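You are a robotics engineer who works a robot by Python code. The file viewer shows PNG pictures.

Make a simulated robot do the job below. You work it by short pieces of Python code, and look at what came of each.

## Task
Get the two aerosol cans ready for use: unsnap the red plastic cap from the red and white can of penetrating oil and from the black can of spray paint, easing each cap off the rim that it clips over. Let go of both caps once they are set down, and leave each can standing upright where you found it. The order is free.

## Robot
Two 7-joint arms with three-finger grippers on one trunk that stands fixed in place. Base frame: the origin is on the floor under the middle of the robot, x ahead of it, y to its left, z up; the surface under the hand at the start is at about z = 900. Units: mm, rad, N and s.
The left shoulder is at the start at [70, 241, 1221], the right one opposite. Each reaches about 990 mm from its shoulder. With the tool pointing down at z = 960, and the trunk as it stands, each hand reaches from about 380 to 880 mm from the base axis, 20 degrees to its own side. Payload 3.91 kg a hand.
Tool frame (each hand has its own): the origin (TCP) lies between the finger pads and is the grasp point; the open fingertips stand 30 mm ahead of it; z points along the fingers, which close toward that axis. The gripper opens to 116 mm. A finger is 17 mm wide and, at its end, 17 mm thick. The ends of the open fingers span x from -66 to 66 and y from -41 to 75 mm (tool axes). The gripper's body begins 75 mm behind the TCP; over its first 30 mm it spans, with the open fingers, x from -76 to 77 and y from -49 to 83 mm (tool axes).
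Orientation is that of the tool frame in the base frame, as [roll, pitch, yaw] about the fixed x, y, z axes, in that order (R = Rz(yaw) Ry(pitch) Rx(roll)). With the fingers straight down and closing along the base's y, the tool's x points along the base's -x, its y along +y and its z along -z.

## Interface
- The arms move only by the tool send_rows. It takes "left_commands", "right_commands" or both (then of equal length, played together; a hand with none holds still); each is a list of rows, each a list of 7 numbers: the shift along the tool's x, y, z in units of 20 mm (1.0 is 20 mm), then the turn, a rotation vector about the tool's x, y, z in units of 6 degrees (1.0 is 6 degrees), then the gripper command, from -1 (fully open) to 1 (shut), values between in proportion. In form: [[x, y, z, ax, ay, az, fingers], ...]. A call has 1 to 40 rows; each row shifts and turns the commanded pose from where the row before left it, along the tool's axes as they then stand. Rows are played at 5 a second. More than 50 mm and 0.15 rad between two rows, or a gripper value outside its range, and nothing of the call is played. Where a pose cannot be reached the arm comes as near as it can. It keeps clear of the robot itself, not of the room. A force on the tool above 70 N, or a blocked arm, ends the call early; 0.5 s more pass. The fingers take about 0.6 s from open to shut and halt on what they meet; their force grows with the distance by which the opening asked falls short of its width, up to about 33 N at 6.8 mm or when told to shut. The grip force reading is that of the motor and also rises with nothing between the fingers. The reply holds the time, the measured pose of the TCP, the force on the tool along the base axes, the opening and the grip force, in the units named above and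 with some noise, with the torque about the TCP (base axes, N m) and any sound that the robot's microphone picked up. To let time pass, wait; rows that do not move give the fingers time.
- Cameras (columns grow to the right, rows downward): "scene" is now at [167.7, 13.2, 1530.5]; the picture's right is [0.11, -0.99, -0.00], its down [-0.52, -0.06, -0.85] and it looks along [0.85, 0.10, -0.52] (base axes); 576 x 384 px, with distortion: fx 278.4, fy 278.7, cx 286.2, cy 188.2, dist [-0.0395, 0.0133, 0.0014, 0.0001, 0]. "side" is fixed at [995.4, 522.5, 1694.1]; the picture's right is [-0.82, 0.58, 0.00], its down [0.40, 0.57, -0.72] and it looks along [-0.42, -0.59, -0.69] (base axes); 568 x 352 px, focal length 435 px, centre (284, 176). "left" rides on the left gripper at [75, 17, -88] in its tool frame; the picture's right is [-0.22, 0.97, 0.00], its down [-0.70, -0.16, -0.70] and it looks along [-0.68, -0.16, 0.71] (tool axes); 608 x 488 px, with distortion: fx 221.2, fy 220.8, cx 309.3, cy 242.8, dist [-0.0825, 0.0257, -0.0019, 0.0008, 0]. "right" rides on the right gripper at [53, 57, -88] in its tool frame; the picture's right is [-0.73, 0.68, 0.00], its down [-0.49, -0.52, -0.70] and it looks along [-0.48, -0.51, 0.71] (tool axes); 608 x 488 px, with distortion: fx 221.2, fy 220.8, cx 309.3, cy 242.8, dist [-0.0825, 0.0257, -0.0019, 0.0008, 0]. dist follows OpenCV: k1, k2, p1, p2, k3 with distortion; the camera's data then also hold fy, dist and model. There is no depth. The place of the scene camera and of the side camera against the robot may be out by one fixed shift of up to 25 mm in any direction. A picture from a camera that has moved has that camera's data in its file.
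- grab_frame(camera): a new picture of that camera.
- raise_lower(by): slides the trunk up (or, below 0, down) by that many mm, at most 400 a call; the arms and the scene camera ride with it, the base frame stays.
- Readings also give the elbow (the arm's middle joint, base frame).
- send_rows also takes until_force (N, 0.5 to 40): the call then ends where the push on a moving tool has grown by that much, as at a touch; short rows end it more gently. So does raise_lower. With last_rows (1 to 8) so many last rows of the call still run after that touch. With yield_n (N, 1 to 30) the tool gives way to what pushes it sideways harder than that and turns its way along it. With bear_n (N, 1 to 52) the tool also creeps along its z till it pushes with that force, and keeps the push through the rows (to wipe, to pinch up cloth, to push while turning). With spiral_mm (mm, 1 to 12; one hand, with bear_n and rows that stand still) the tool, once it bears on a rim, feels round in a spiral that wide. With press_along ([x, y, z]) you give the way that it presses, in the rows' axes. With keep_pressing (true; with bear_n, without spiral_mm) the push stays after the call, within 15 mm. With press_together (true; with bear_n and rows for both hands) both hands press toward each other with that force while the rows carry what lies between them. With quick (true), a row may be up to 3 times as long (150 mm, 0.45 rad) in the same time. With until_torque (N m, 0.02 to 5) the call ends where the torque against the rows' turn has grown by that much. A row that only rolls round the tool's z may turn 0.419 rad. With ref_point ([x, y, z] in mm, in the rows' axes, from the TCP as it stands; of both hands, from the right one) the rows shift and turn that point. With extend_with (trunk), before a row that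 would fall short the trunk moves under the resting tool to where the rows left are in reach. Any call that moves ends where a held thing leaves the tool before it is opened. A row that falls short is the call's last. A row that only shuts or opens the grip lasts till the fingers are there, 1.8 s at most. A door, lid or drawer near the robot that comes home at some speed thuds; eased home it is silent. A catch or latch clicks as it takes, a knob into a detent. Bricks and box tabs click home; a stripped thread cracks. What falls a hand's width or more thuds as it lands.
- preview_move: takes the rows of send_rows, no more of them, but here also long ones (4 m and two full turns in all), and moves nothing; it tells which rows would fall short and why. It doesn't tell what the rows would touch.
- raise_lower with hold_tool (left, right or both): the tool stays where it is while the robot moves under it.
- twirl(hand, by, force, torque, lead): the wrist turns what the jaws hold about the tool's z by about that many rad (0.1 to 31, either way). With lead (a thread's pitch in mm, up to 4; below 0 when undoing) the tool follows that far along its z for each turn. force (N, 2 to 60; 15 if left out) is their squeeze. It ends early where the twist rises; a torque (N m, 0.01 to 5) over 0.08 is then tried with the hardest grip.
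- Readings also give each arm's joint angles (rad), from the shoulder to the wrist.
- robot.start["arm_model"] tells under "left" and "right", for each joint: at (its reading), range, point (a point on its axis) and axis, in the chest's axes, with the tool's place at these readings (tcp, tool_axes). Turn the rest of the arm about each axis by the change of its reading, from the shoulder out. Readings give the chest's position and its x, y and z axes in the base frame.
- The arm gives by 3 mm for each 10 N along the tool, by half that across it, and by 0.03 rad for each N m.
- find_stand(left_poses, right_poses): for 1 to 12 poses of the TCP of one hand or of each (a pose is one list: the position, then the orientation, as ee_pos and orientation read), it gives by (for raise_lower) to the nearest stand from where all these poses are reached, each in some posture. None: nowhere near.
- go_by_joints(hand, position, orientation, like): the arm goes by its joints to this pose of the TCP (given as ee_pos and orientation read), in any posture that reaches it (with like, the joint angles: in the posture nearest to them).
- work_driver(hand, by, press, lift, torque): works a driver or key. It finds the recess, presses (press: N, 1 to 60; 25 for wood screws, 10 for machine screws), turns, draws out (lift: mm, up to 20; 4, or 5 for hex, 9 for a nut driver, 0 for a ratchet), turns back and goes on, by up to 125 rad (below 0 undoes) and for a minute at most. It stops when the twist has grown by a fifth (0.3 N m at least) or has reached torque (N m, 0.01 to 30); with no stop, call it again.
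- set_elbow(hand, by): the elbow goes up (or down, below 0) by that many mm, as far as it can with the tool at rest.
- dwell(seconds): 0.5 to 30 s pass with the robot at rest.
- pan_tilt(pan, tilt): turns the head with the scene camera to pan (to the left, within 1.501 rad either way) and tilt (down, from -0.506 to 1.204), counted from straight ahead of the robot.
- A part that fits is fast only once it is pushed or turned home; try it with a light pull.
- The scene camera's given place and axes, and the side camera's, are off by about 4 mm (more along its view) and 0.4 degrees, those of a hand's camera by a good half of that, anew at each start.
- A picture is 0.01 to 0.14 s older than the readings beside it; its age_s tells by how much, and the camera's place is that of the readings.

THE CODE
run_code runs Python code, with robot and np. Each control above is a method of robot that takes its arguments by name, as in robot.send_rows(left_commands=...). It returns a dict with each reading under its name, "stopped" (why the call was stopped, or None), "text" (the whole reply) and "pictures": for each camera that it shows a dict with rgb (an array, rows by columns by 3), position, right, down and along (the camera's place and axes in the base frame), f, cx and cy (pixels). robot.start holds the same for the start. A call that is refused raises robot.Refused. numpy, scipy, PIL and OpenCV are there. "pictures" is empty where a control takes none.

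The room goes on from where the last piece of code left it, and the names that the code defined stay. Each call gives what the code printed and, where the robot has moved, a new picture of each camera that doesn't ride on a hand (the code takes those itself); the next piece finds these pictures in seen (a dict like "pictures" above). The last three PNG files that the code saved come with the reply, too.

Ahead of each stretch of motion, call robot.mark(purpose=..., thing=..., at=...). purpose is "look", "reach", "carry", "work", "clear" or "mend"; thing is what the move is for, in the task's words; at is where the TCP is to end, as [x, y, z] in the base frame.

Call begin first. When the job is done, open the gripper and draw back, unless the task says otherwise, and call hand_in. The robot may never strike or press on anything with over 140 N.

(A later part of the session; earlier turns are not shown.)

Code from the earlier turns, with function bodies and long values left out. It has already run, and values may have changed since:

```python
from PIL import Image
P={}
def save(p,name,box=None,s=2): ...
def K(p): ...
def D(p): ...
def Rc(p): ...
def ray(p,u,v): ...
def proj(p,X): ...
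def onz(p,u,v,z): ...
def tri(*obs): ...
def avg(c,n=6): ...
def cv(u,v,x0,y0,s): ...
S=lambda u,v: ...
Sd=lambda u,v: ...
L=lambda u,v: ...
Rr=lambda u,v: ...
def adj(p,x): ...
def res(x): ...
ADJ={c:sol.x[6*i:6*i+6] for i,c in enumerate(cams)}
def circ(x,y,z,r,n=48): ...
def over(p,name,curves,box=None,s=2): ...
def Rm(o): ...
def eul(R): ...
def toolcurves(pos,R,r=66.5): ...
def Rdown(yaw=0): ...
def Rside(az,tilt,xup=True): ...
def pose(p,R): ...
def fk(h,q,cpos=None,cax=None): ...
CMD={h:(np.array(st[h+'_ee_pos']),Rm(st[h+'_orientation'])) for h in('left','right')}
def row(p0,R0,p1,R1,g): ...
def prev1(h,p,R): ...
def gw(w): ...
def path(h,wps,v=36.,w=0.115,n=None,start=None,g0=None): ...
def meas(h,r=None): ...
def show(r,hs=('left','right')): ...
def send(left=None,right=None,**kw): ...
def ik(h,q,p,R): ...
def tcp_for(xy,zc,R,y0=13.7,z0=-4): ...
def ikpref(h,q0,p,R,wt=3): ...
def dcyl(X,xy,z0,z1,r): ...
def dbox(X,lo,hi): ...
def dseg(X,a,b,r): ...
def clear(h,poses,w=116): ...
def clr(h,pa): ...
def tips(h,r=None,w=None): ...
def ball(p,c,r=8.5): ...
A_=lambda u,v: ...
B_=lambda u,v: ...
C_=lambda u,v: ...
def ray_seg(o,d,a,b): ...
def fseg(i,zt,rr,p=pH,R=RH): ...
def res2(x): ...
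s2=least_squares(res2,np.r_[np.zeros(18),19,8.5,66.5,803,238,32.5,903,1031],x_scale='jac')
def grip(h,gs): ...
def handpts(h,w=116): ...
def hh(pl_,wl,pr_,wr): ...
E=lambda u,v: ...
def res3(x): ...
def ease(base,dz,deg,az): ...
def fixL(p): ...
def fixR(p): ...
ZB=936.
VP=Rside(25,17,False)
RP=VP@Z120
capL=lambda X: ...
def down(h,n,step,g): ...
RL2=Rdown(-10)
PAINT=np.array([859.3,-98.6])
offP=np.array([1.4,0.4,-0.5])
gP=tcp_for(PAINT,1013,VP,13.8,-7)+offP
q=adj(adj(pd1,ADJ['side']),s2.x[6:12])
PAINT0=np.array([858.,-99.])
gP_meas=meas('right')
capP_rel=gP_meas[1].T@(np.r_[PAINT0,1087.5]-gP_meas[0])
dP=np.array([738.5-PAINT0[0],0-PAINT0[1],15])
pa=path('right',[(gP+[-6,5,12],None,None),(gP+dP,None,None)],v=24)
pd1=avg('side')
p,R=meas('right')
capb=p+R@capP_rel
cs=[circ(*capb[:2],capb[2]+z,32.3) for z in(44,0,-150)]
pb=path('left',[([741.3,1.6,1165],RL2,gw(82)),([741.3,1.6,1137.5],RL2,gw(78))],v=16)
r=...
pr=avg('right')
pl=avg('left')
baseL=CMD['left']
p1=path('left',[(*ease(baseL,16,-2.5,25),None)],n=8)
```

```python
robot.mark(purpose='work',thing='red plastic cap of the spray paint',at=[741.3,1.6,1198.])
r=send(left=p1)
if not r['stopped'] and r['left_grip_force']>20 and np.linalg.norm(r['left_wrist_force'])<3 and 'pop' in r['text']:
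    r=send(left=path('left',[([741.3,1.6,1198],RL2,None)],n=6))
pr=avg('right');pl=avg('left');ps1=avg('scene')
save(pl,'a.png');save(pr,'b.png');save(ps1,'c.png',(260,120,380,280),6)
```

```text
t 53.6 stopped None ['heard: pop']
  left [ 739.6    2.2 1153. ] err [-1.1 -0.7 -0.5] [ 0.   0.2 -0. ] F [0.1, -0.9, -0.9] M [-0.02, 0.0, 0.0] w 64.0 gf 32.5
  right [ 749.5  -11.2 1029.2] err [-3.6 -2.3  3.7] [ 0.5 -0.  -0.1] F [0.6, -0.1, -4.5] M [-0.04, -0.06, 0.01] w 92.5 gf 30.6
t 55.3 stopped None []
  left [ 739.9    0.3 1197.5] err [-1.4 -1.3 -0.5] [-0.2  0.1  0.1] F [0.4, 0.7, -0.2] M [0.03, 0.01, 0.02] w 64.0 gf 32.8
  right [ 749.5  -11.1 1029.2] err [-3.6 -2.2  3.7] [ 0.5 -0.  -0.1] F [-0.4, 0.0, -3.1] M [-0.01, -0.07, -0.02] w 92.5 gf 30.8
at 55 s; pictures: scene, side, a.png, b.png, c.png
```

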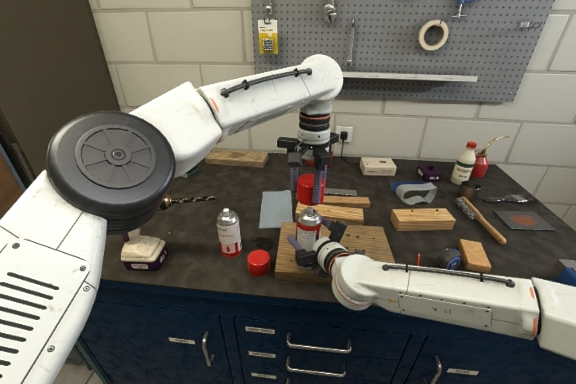

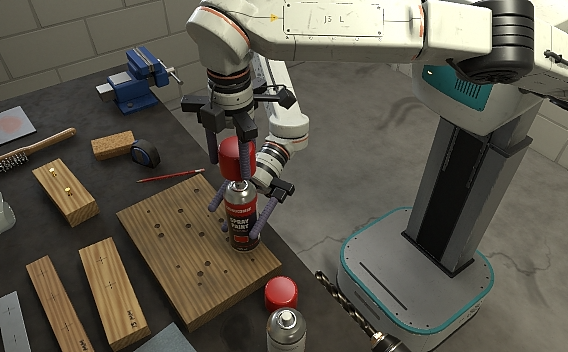

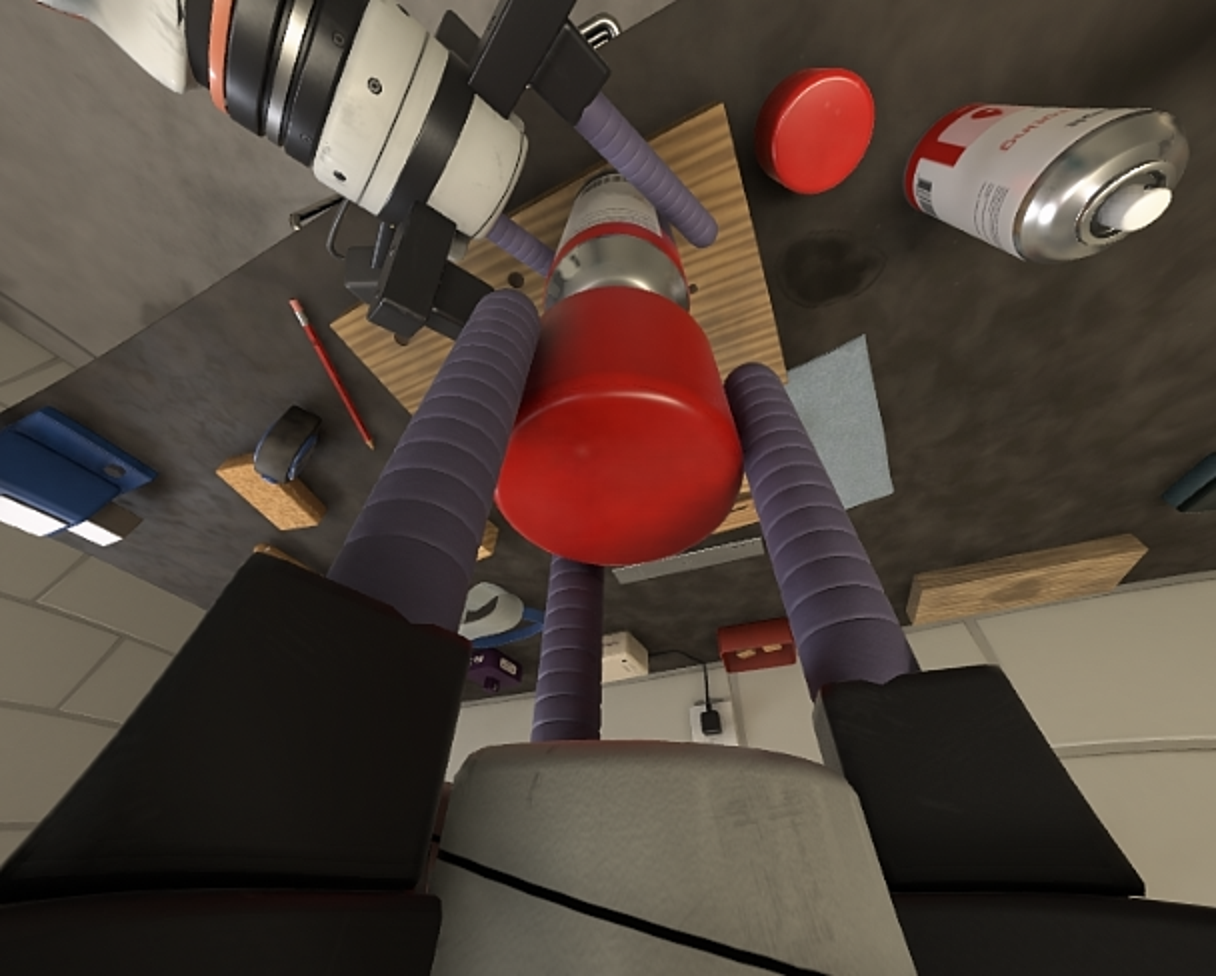

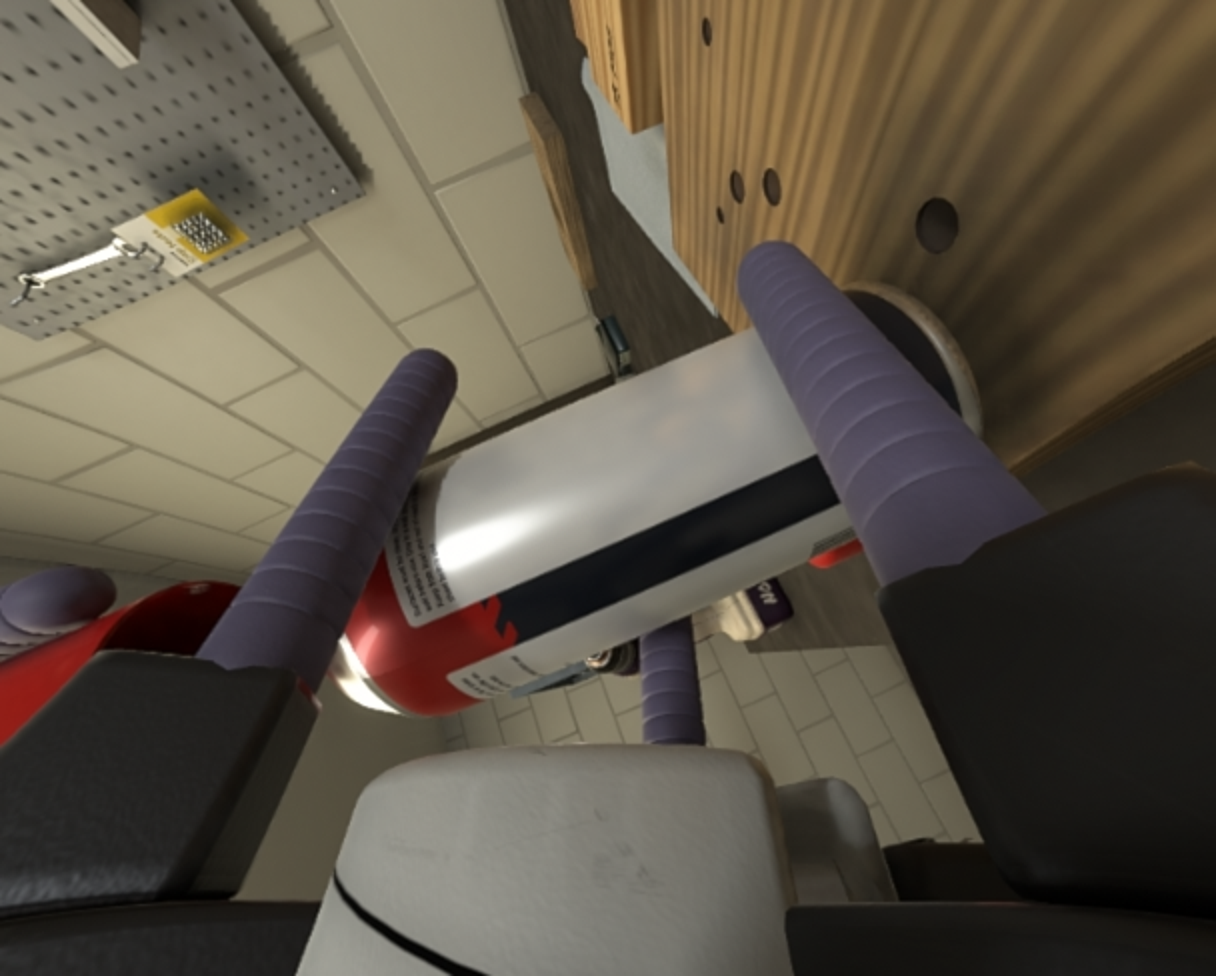

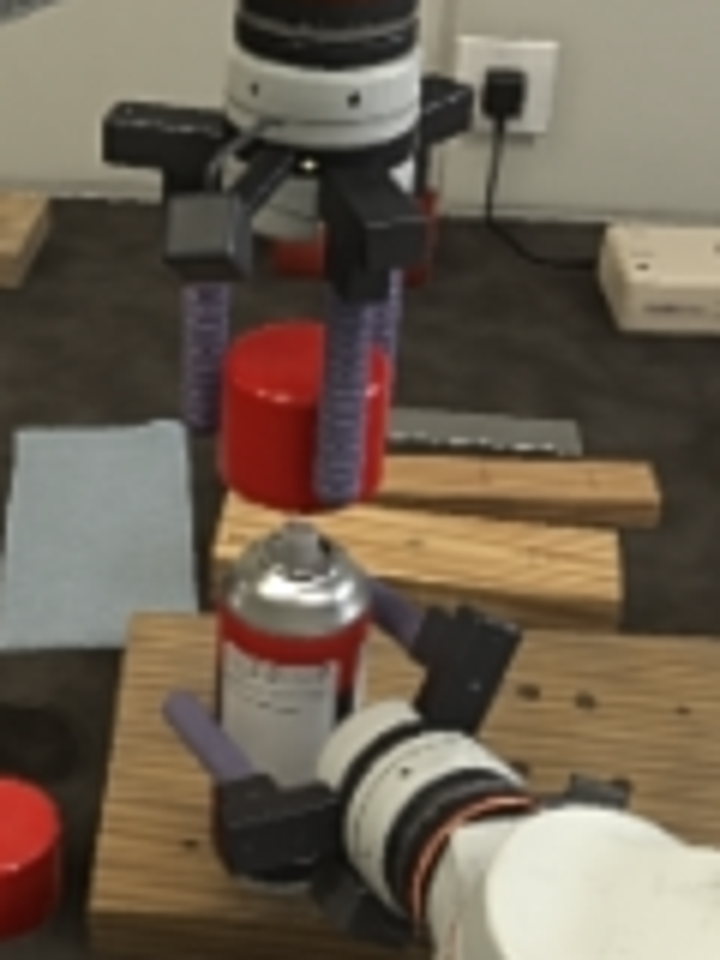

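```python
robot.mark(purpose='carry',thing='black can of spray paint',at=[float(a) for a in gP])
pa=path('right',[(gP+[-6,5,11],None,None),(gP+[0,0,2],None,None)],v=24)
lowP=gP+[0,0,-1.0]
rows=pa[0]+[row(gP+[0,0,2],RP,gP+[0,0,0.2],RP,1),row(gP+[0,0,0.2],RP,lowP,RP,1)]
pa=(rows,pa[1]+[(lowP,RP)])
print(min(hh(CMD['left'],64,x,92.5) for x in pa[1]),robot.preview_move(right_commands=rows)['text'])
r=send(right=pa);print(gP_meas[0])
pr=avg('right');save(pr,'a.png')
```

```text
66.6 every row is in reach
t 57.6 stopped None []
  left [ 740.6    1.  1198.5] err [-0.7 -0.6  0.5] [-0.3 -0.   0.1] F [0.2, 0.0, 0.0] M [0.01, 0.01, 0.03] w 64.0 gf 33.1
  right [ 870.6 -108.1 1013. ] err [-2.  -0.2  3.5] [ 0.4 -0.1 -0.3] F [0.8, 0.3, -0.6] M [-0.08, -0.12, 0.02] w 92.5 gf 31.6
[ 868.5 -109.7 1011.3]
at 58 s; pictures: scene, side, a.png
```

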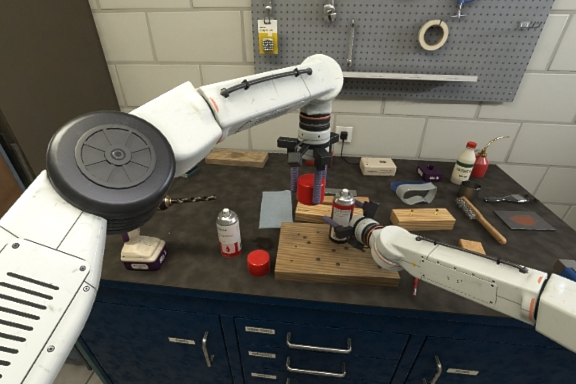

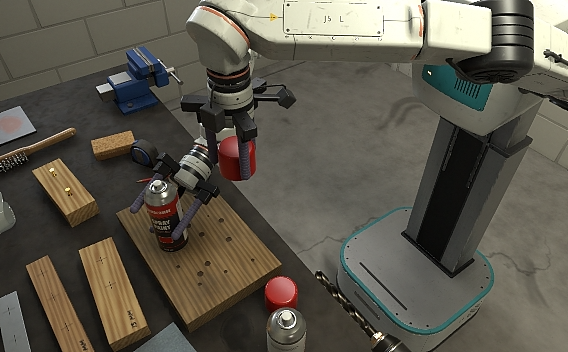

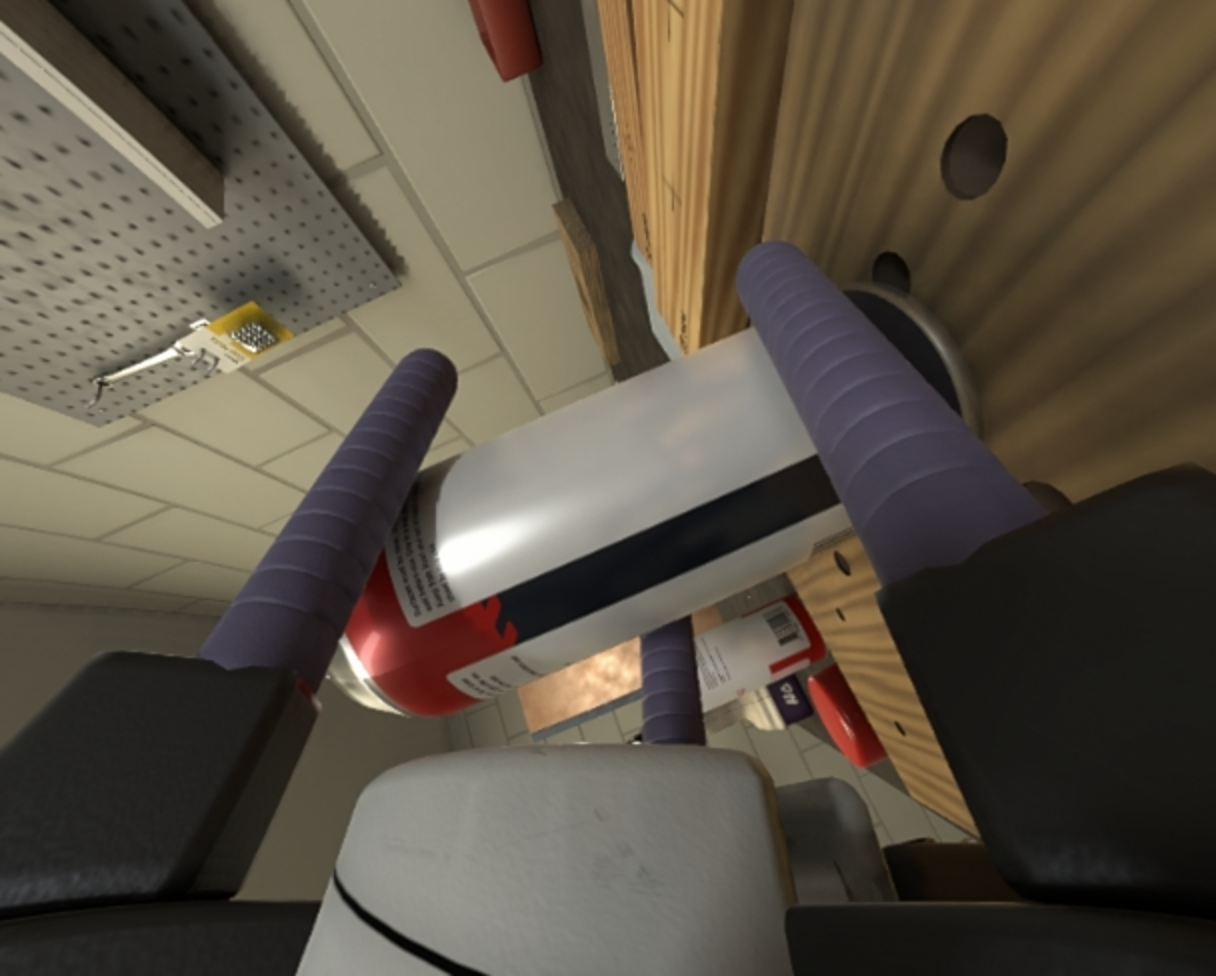

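```python
endR=np.array([700.,-235.,1130.])
p1=path('right',[(tcp_for(PAINT,1018,VP,14.8,4)+offP,None,gw(110)),(tcp_for(PAINT,1024,VP,16,42)+offP,None,-1),(tcp_for(PAINT,1032,VP,16,90)+offP,None,-1),(endR,None,-1)],v=26,g0=gw(103))
pc=([[0,0,0,0,0,0,gw(103)]]+p1[0],[CMD['right']]+p1[1])
CP=np.array([754.,18.])
pb=path('left',[([*CP,1050],None,None),([*CP,982],None,None)])
t1=robot.preview_move(right_commands=pc[0])['text'];t2=robot.preview_move(left_commands=pb[0]+[[0,0,1,0,0,0,1]])['text']
print(len(pc[0]),clr('right',pc),t1);print(len(pb[0]),clear('left',pb[1],64),t2)
if t1.startswith('every') and t2.startswith('every'):
    robot.mark(purpose='clear',thing='black can of spray paint',at=[float(a) for a in endR])
    r=send(right=pc)
    if not r['stopped']:
        robot.mark(purpose='carry',thing='red plastic cap of the spray paint',at=[754.,18.,972.])
        r=send(left=pb)
        if not r['stopped'] and r['left_grip_force']>20:
            r=send(left=down('left',9,2.2,1.),until_force=2.5)
pl=avg('left');pr=avg('right');save(pl,'a.png');save(pr,'b.png')
```

```text
13 {'oil': 250.2, 'paint': 2.8, 'bench': 44.7, 'board': 9.2, 'bit': 315.9, 'drill': 418.6} every row is in reach
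9 {'oil': 105.0, 'paint': 36.9, 'bench': 52.8, 'board': 17.3, 'bit': 131.6, 'drill': 246.3} every row is in reach
t 60.9 stopped None []
  left [ 740.7    1.1 1198.1] err [-0.6 -0.5  0.1] [-0.2  0.1  0.1] F [-0.9, -0.2, -0.2] M [-0.03, -0.02, -0.05] w 64.0 gf 32.4
  right [ 699.  -234.9 1131.8] err [-1.   0.1  1.8] [ 0.5 -0.  -0. ] F [0.0, 0.2, -0.3] M [0.02, -0.02, -0.01] w 115.6 gf 0.2
t 63.2 stopped None []
  left [751.9  16.1 982. ] err [-2.1 -1.9  0. ] [-0.1 -0.1  0.1] F [0.2, 1.1, -0.1] M [0.02, 0.0, 0.02] w 64.0 gf 33.0
  right [ 697.7 -235.1 1130.6] err [-2.3 -0.1  0.6] [ 0.5 -0.  -0.1] F [0.2, -0.9, -0.6] M [-0.01, 0.0, 0.02] w 115.6 gf 0.0
t 64.7 stopped stopped in row 5 (left hand): the force on the tool changed by as much as was asked; the commanded pose now lies on the row's line, as far along as the tool got []
  left [751.4  16.8 975.5] err [0. 0. 0.] [0. 0. 0.] F [0.0, 0.3, 1.4] M [-0.02, 0.03, 0.01] w 64.0 gf 33.1
  right [ 698.  -235.  1130.4] err [-2.   0.   0.4] [ 0.5 -0.  -0. ] F [0.7, -0.6, 0.1] M [0.03, 0.0, -0.01] w 115.6 gf 0.0
at 65 s; pictures: scene, side, a.png, b.png
```

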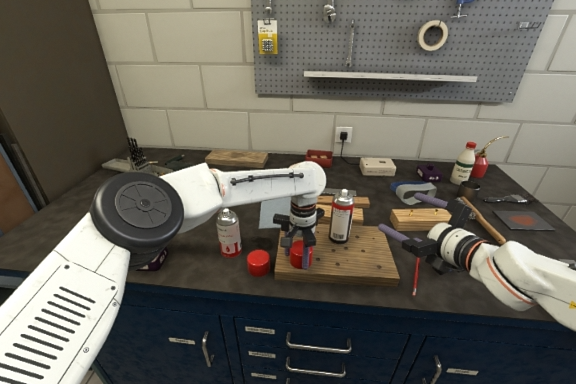

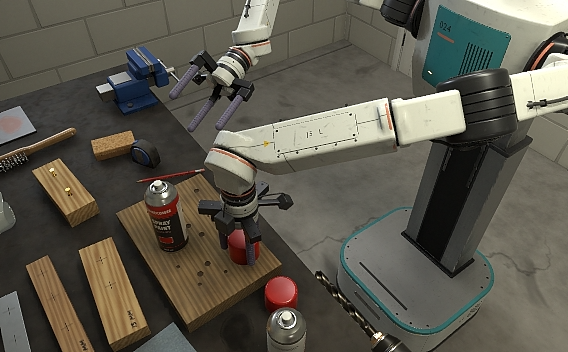

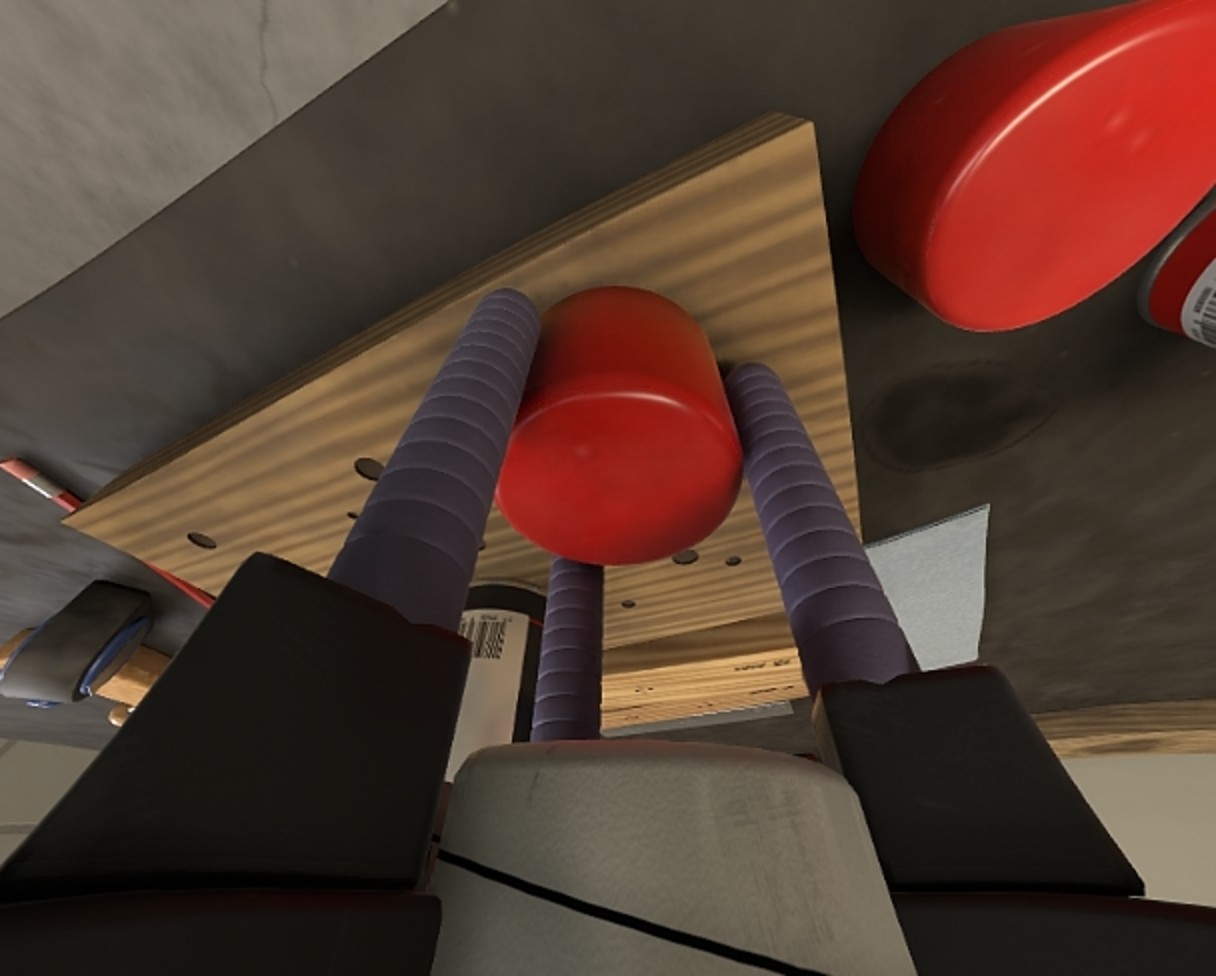

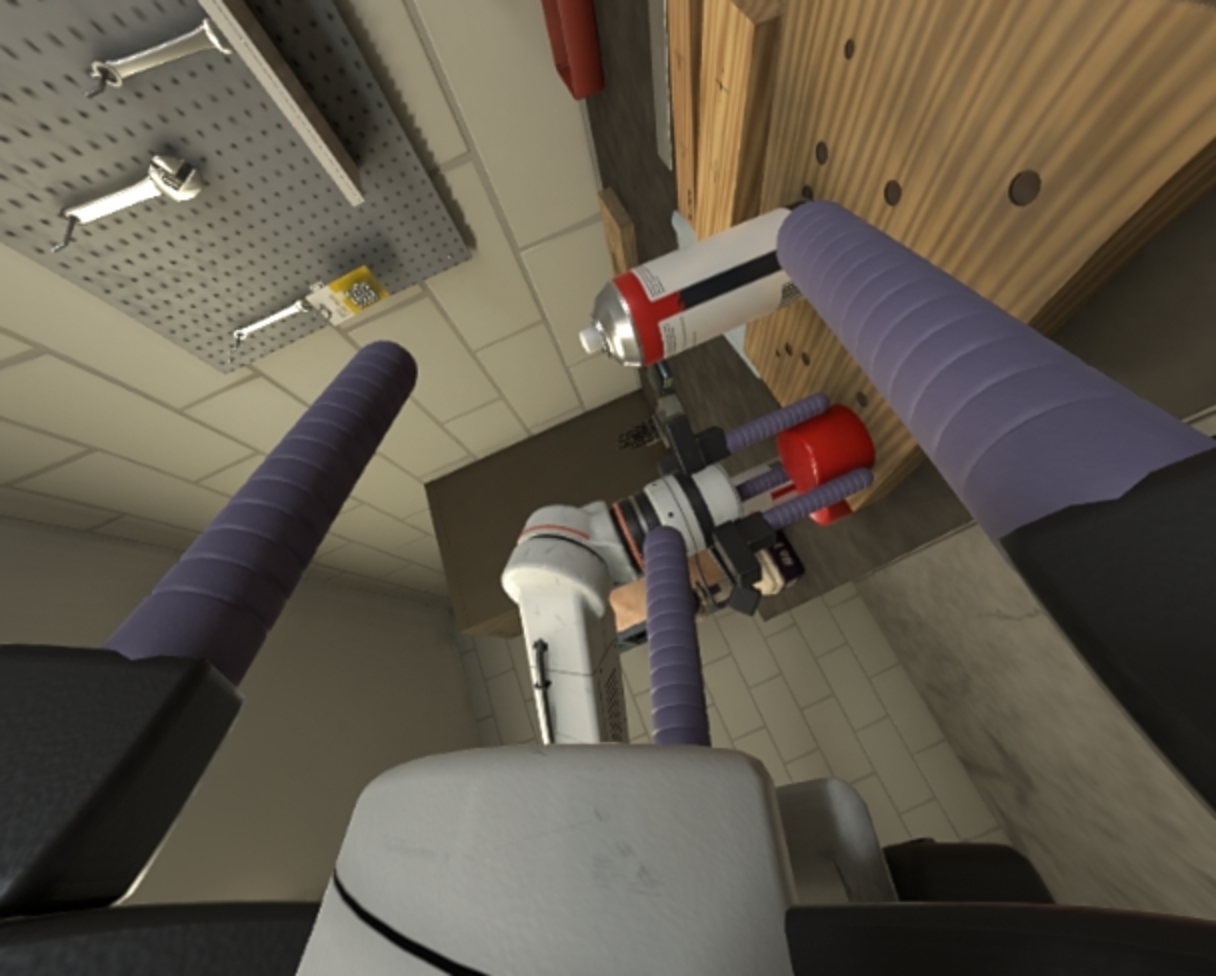

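```python
CMD['left']=(np.array([754.,18.,975.]),RL2)
endL=np.array([660.,70.,1200.])
p1=path('left',[([754,18,1030],None,gw(100)),([725,32,1110],None,-1),(endL,None,-1)],g0=gw(86))
pb=([[0,0,0,0,0,0,gw(86)]]+p1[0],[CMD['left']]+p1[1])
t=robot.preview_move(left_commands=pb[0])['text'];print(len(pb[0]),clr('left',pb),t)
if t.startswith('every'):
    robot.mark(purpose='clear',thing='red plastic cap of the spray paint',at=[float(a) for a in endL])
    r=send(left=pb)
pd1=avg('side');ps1=avg('scene');pl=avg('left')
Image.fromarray(np.hstack([P['side']['rgb'][100:352,0:420],pd1['rgb'][100:352,0:420]])).resize((1680,504),Image.BICUBIC).save('a.png')
save(ps1,'b.png',(80,150,500,320),4);save(pl,'c.png')
```

```text
11 {'oil': 105.0, 'paint': 36.9, 'bench': 45.8, 'board': 10.3, 'bit': 116.8, 'drill': 219.7} every row is in reach
t 68.0 stopped None []
  left [ 660.3   69.6 1201.6] err [ 0.3 -0.4  1.6] [ 0.1 -0.   0.1] F [-0.9, -0.1, 0.2] M [0.04, -0.01, -0.02] w 114.0 gf 0.1
  right [ 697.7 -235.  1130.6] err [-2.3  0.   0.6] [ 0.5 -0.  -0.1] F [-0.1, 0.4, 0.2] M [0.03, -0.04, 0.0] w 115.6 gf 0.1
at 68 s; pictures: scene, side, a.png, b.png, c.png
```

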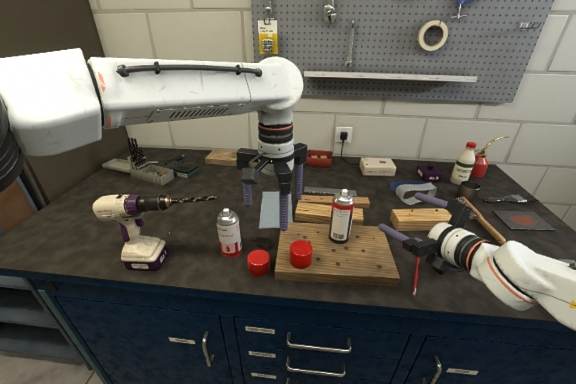

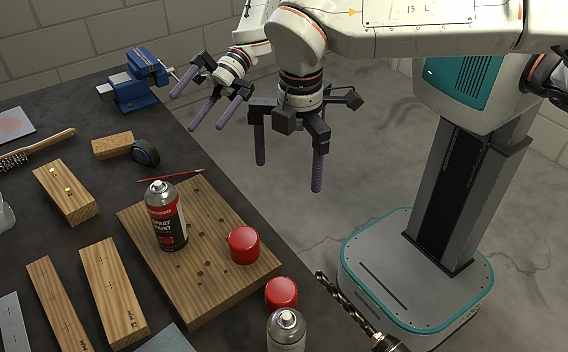

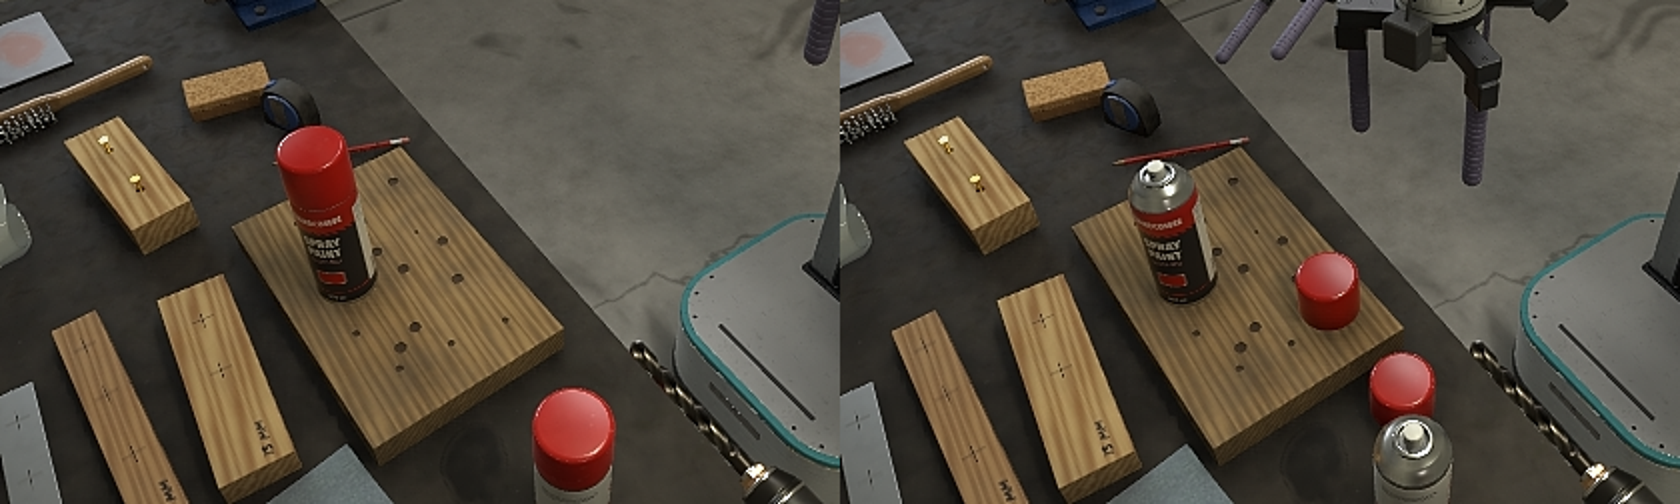

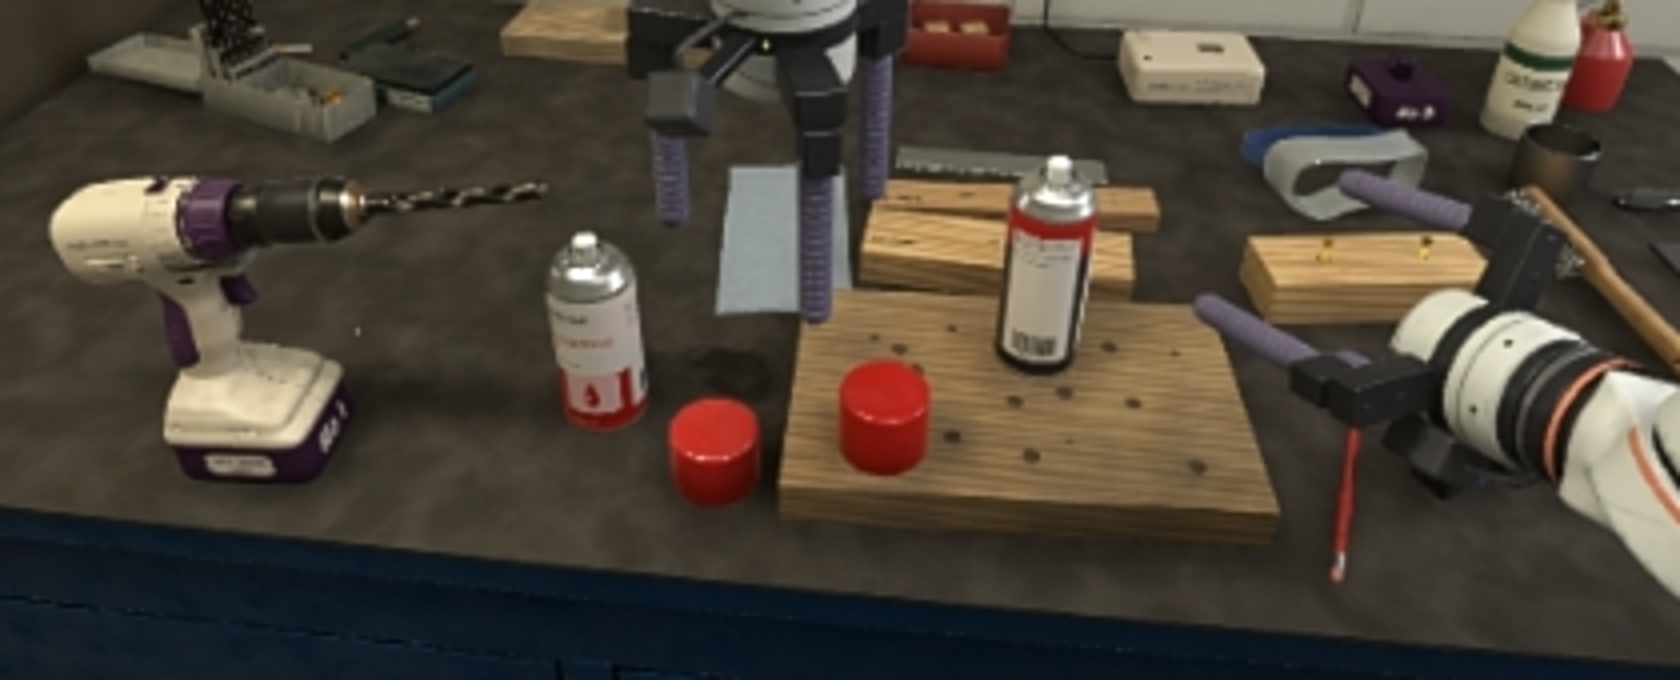

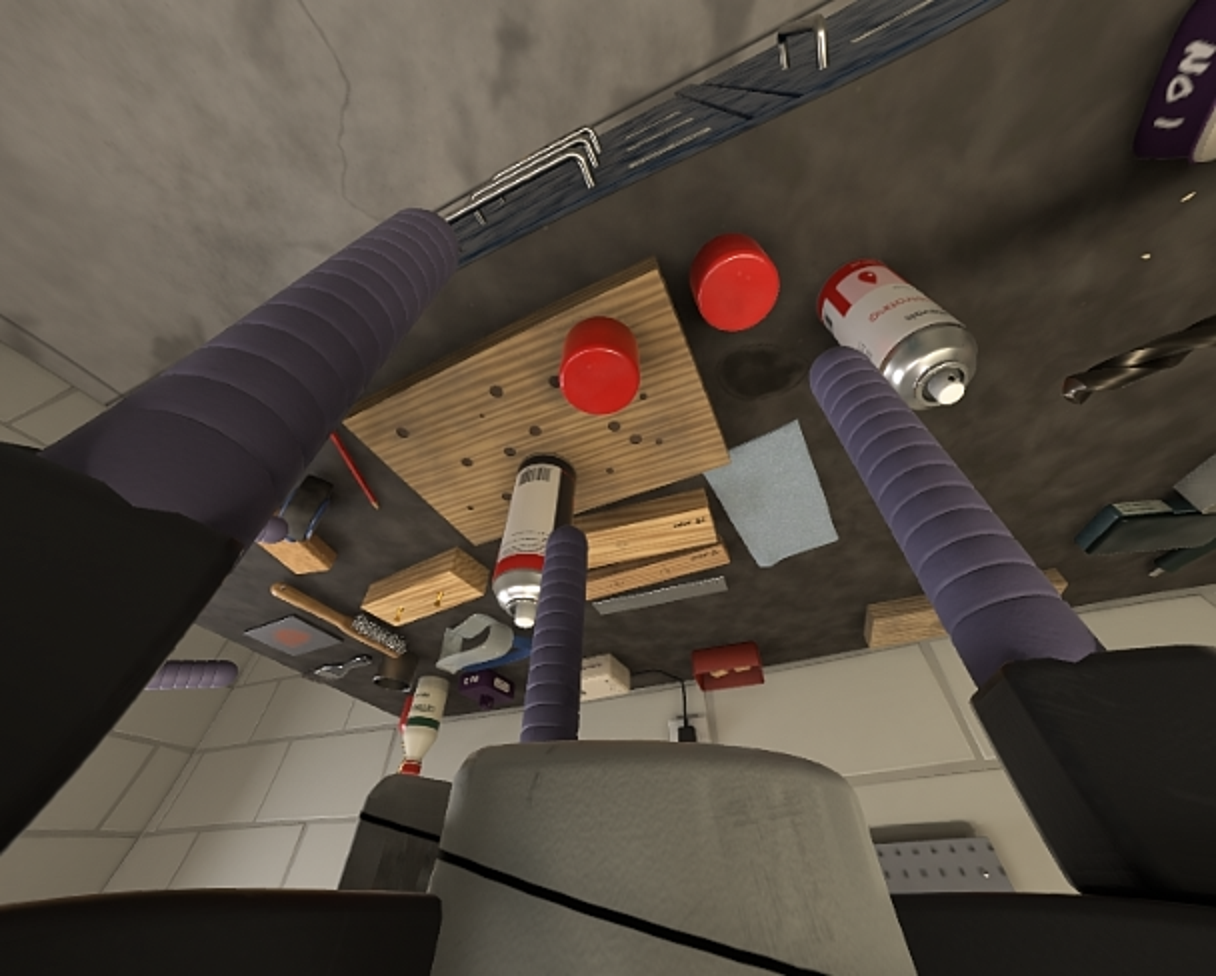

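Request:
hand_in()

```text
Handed in.
```

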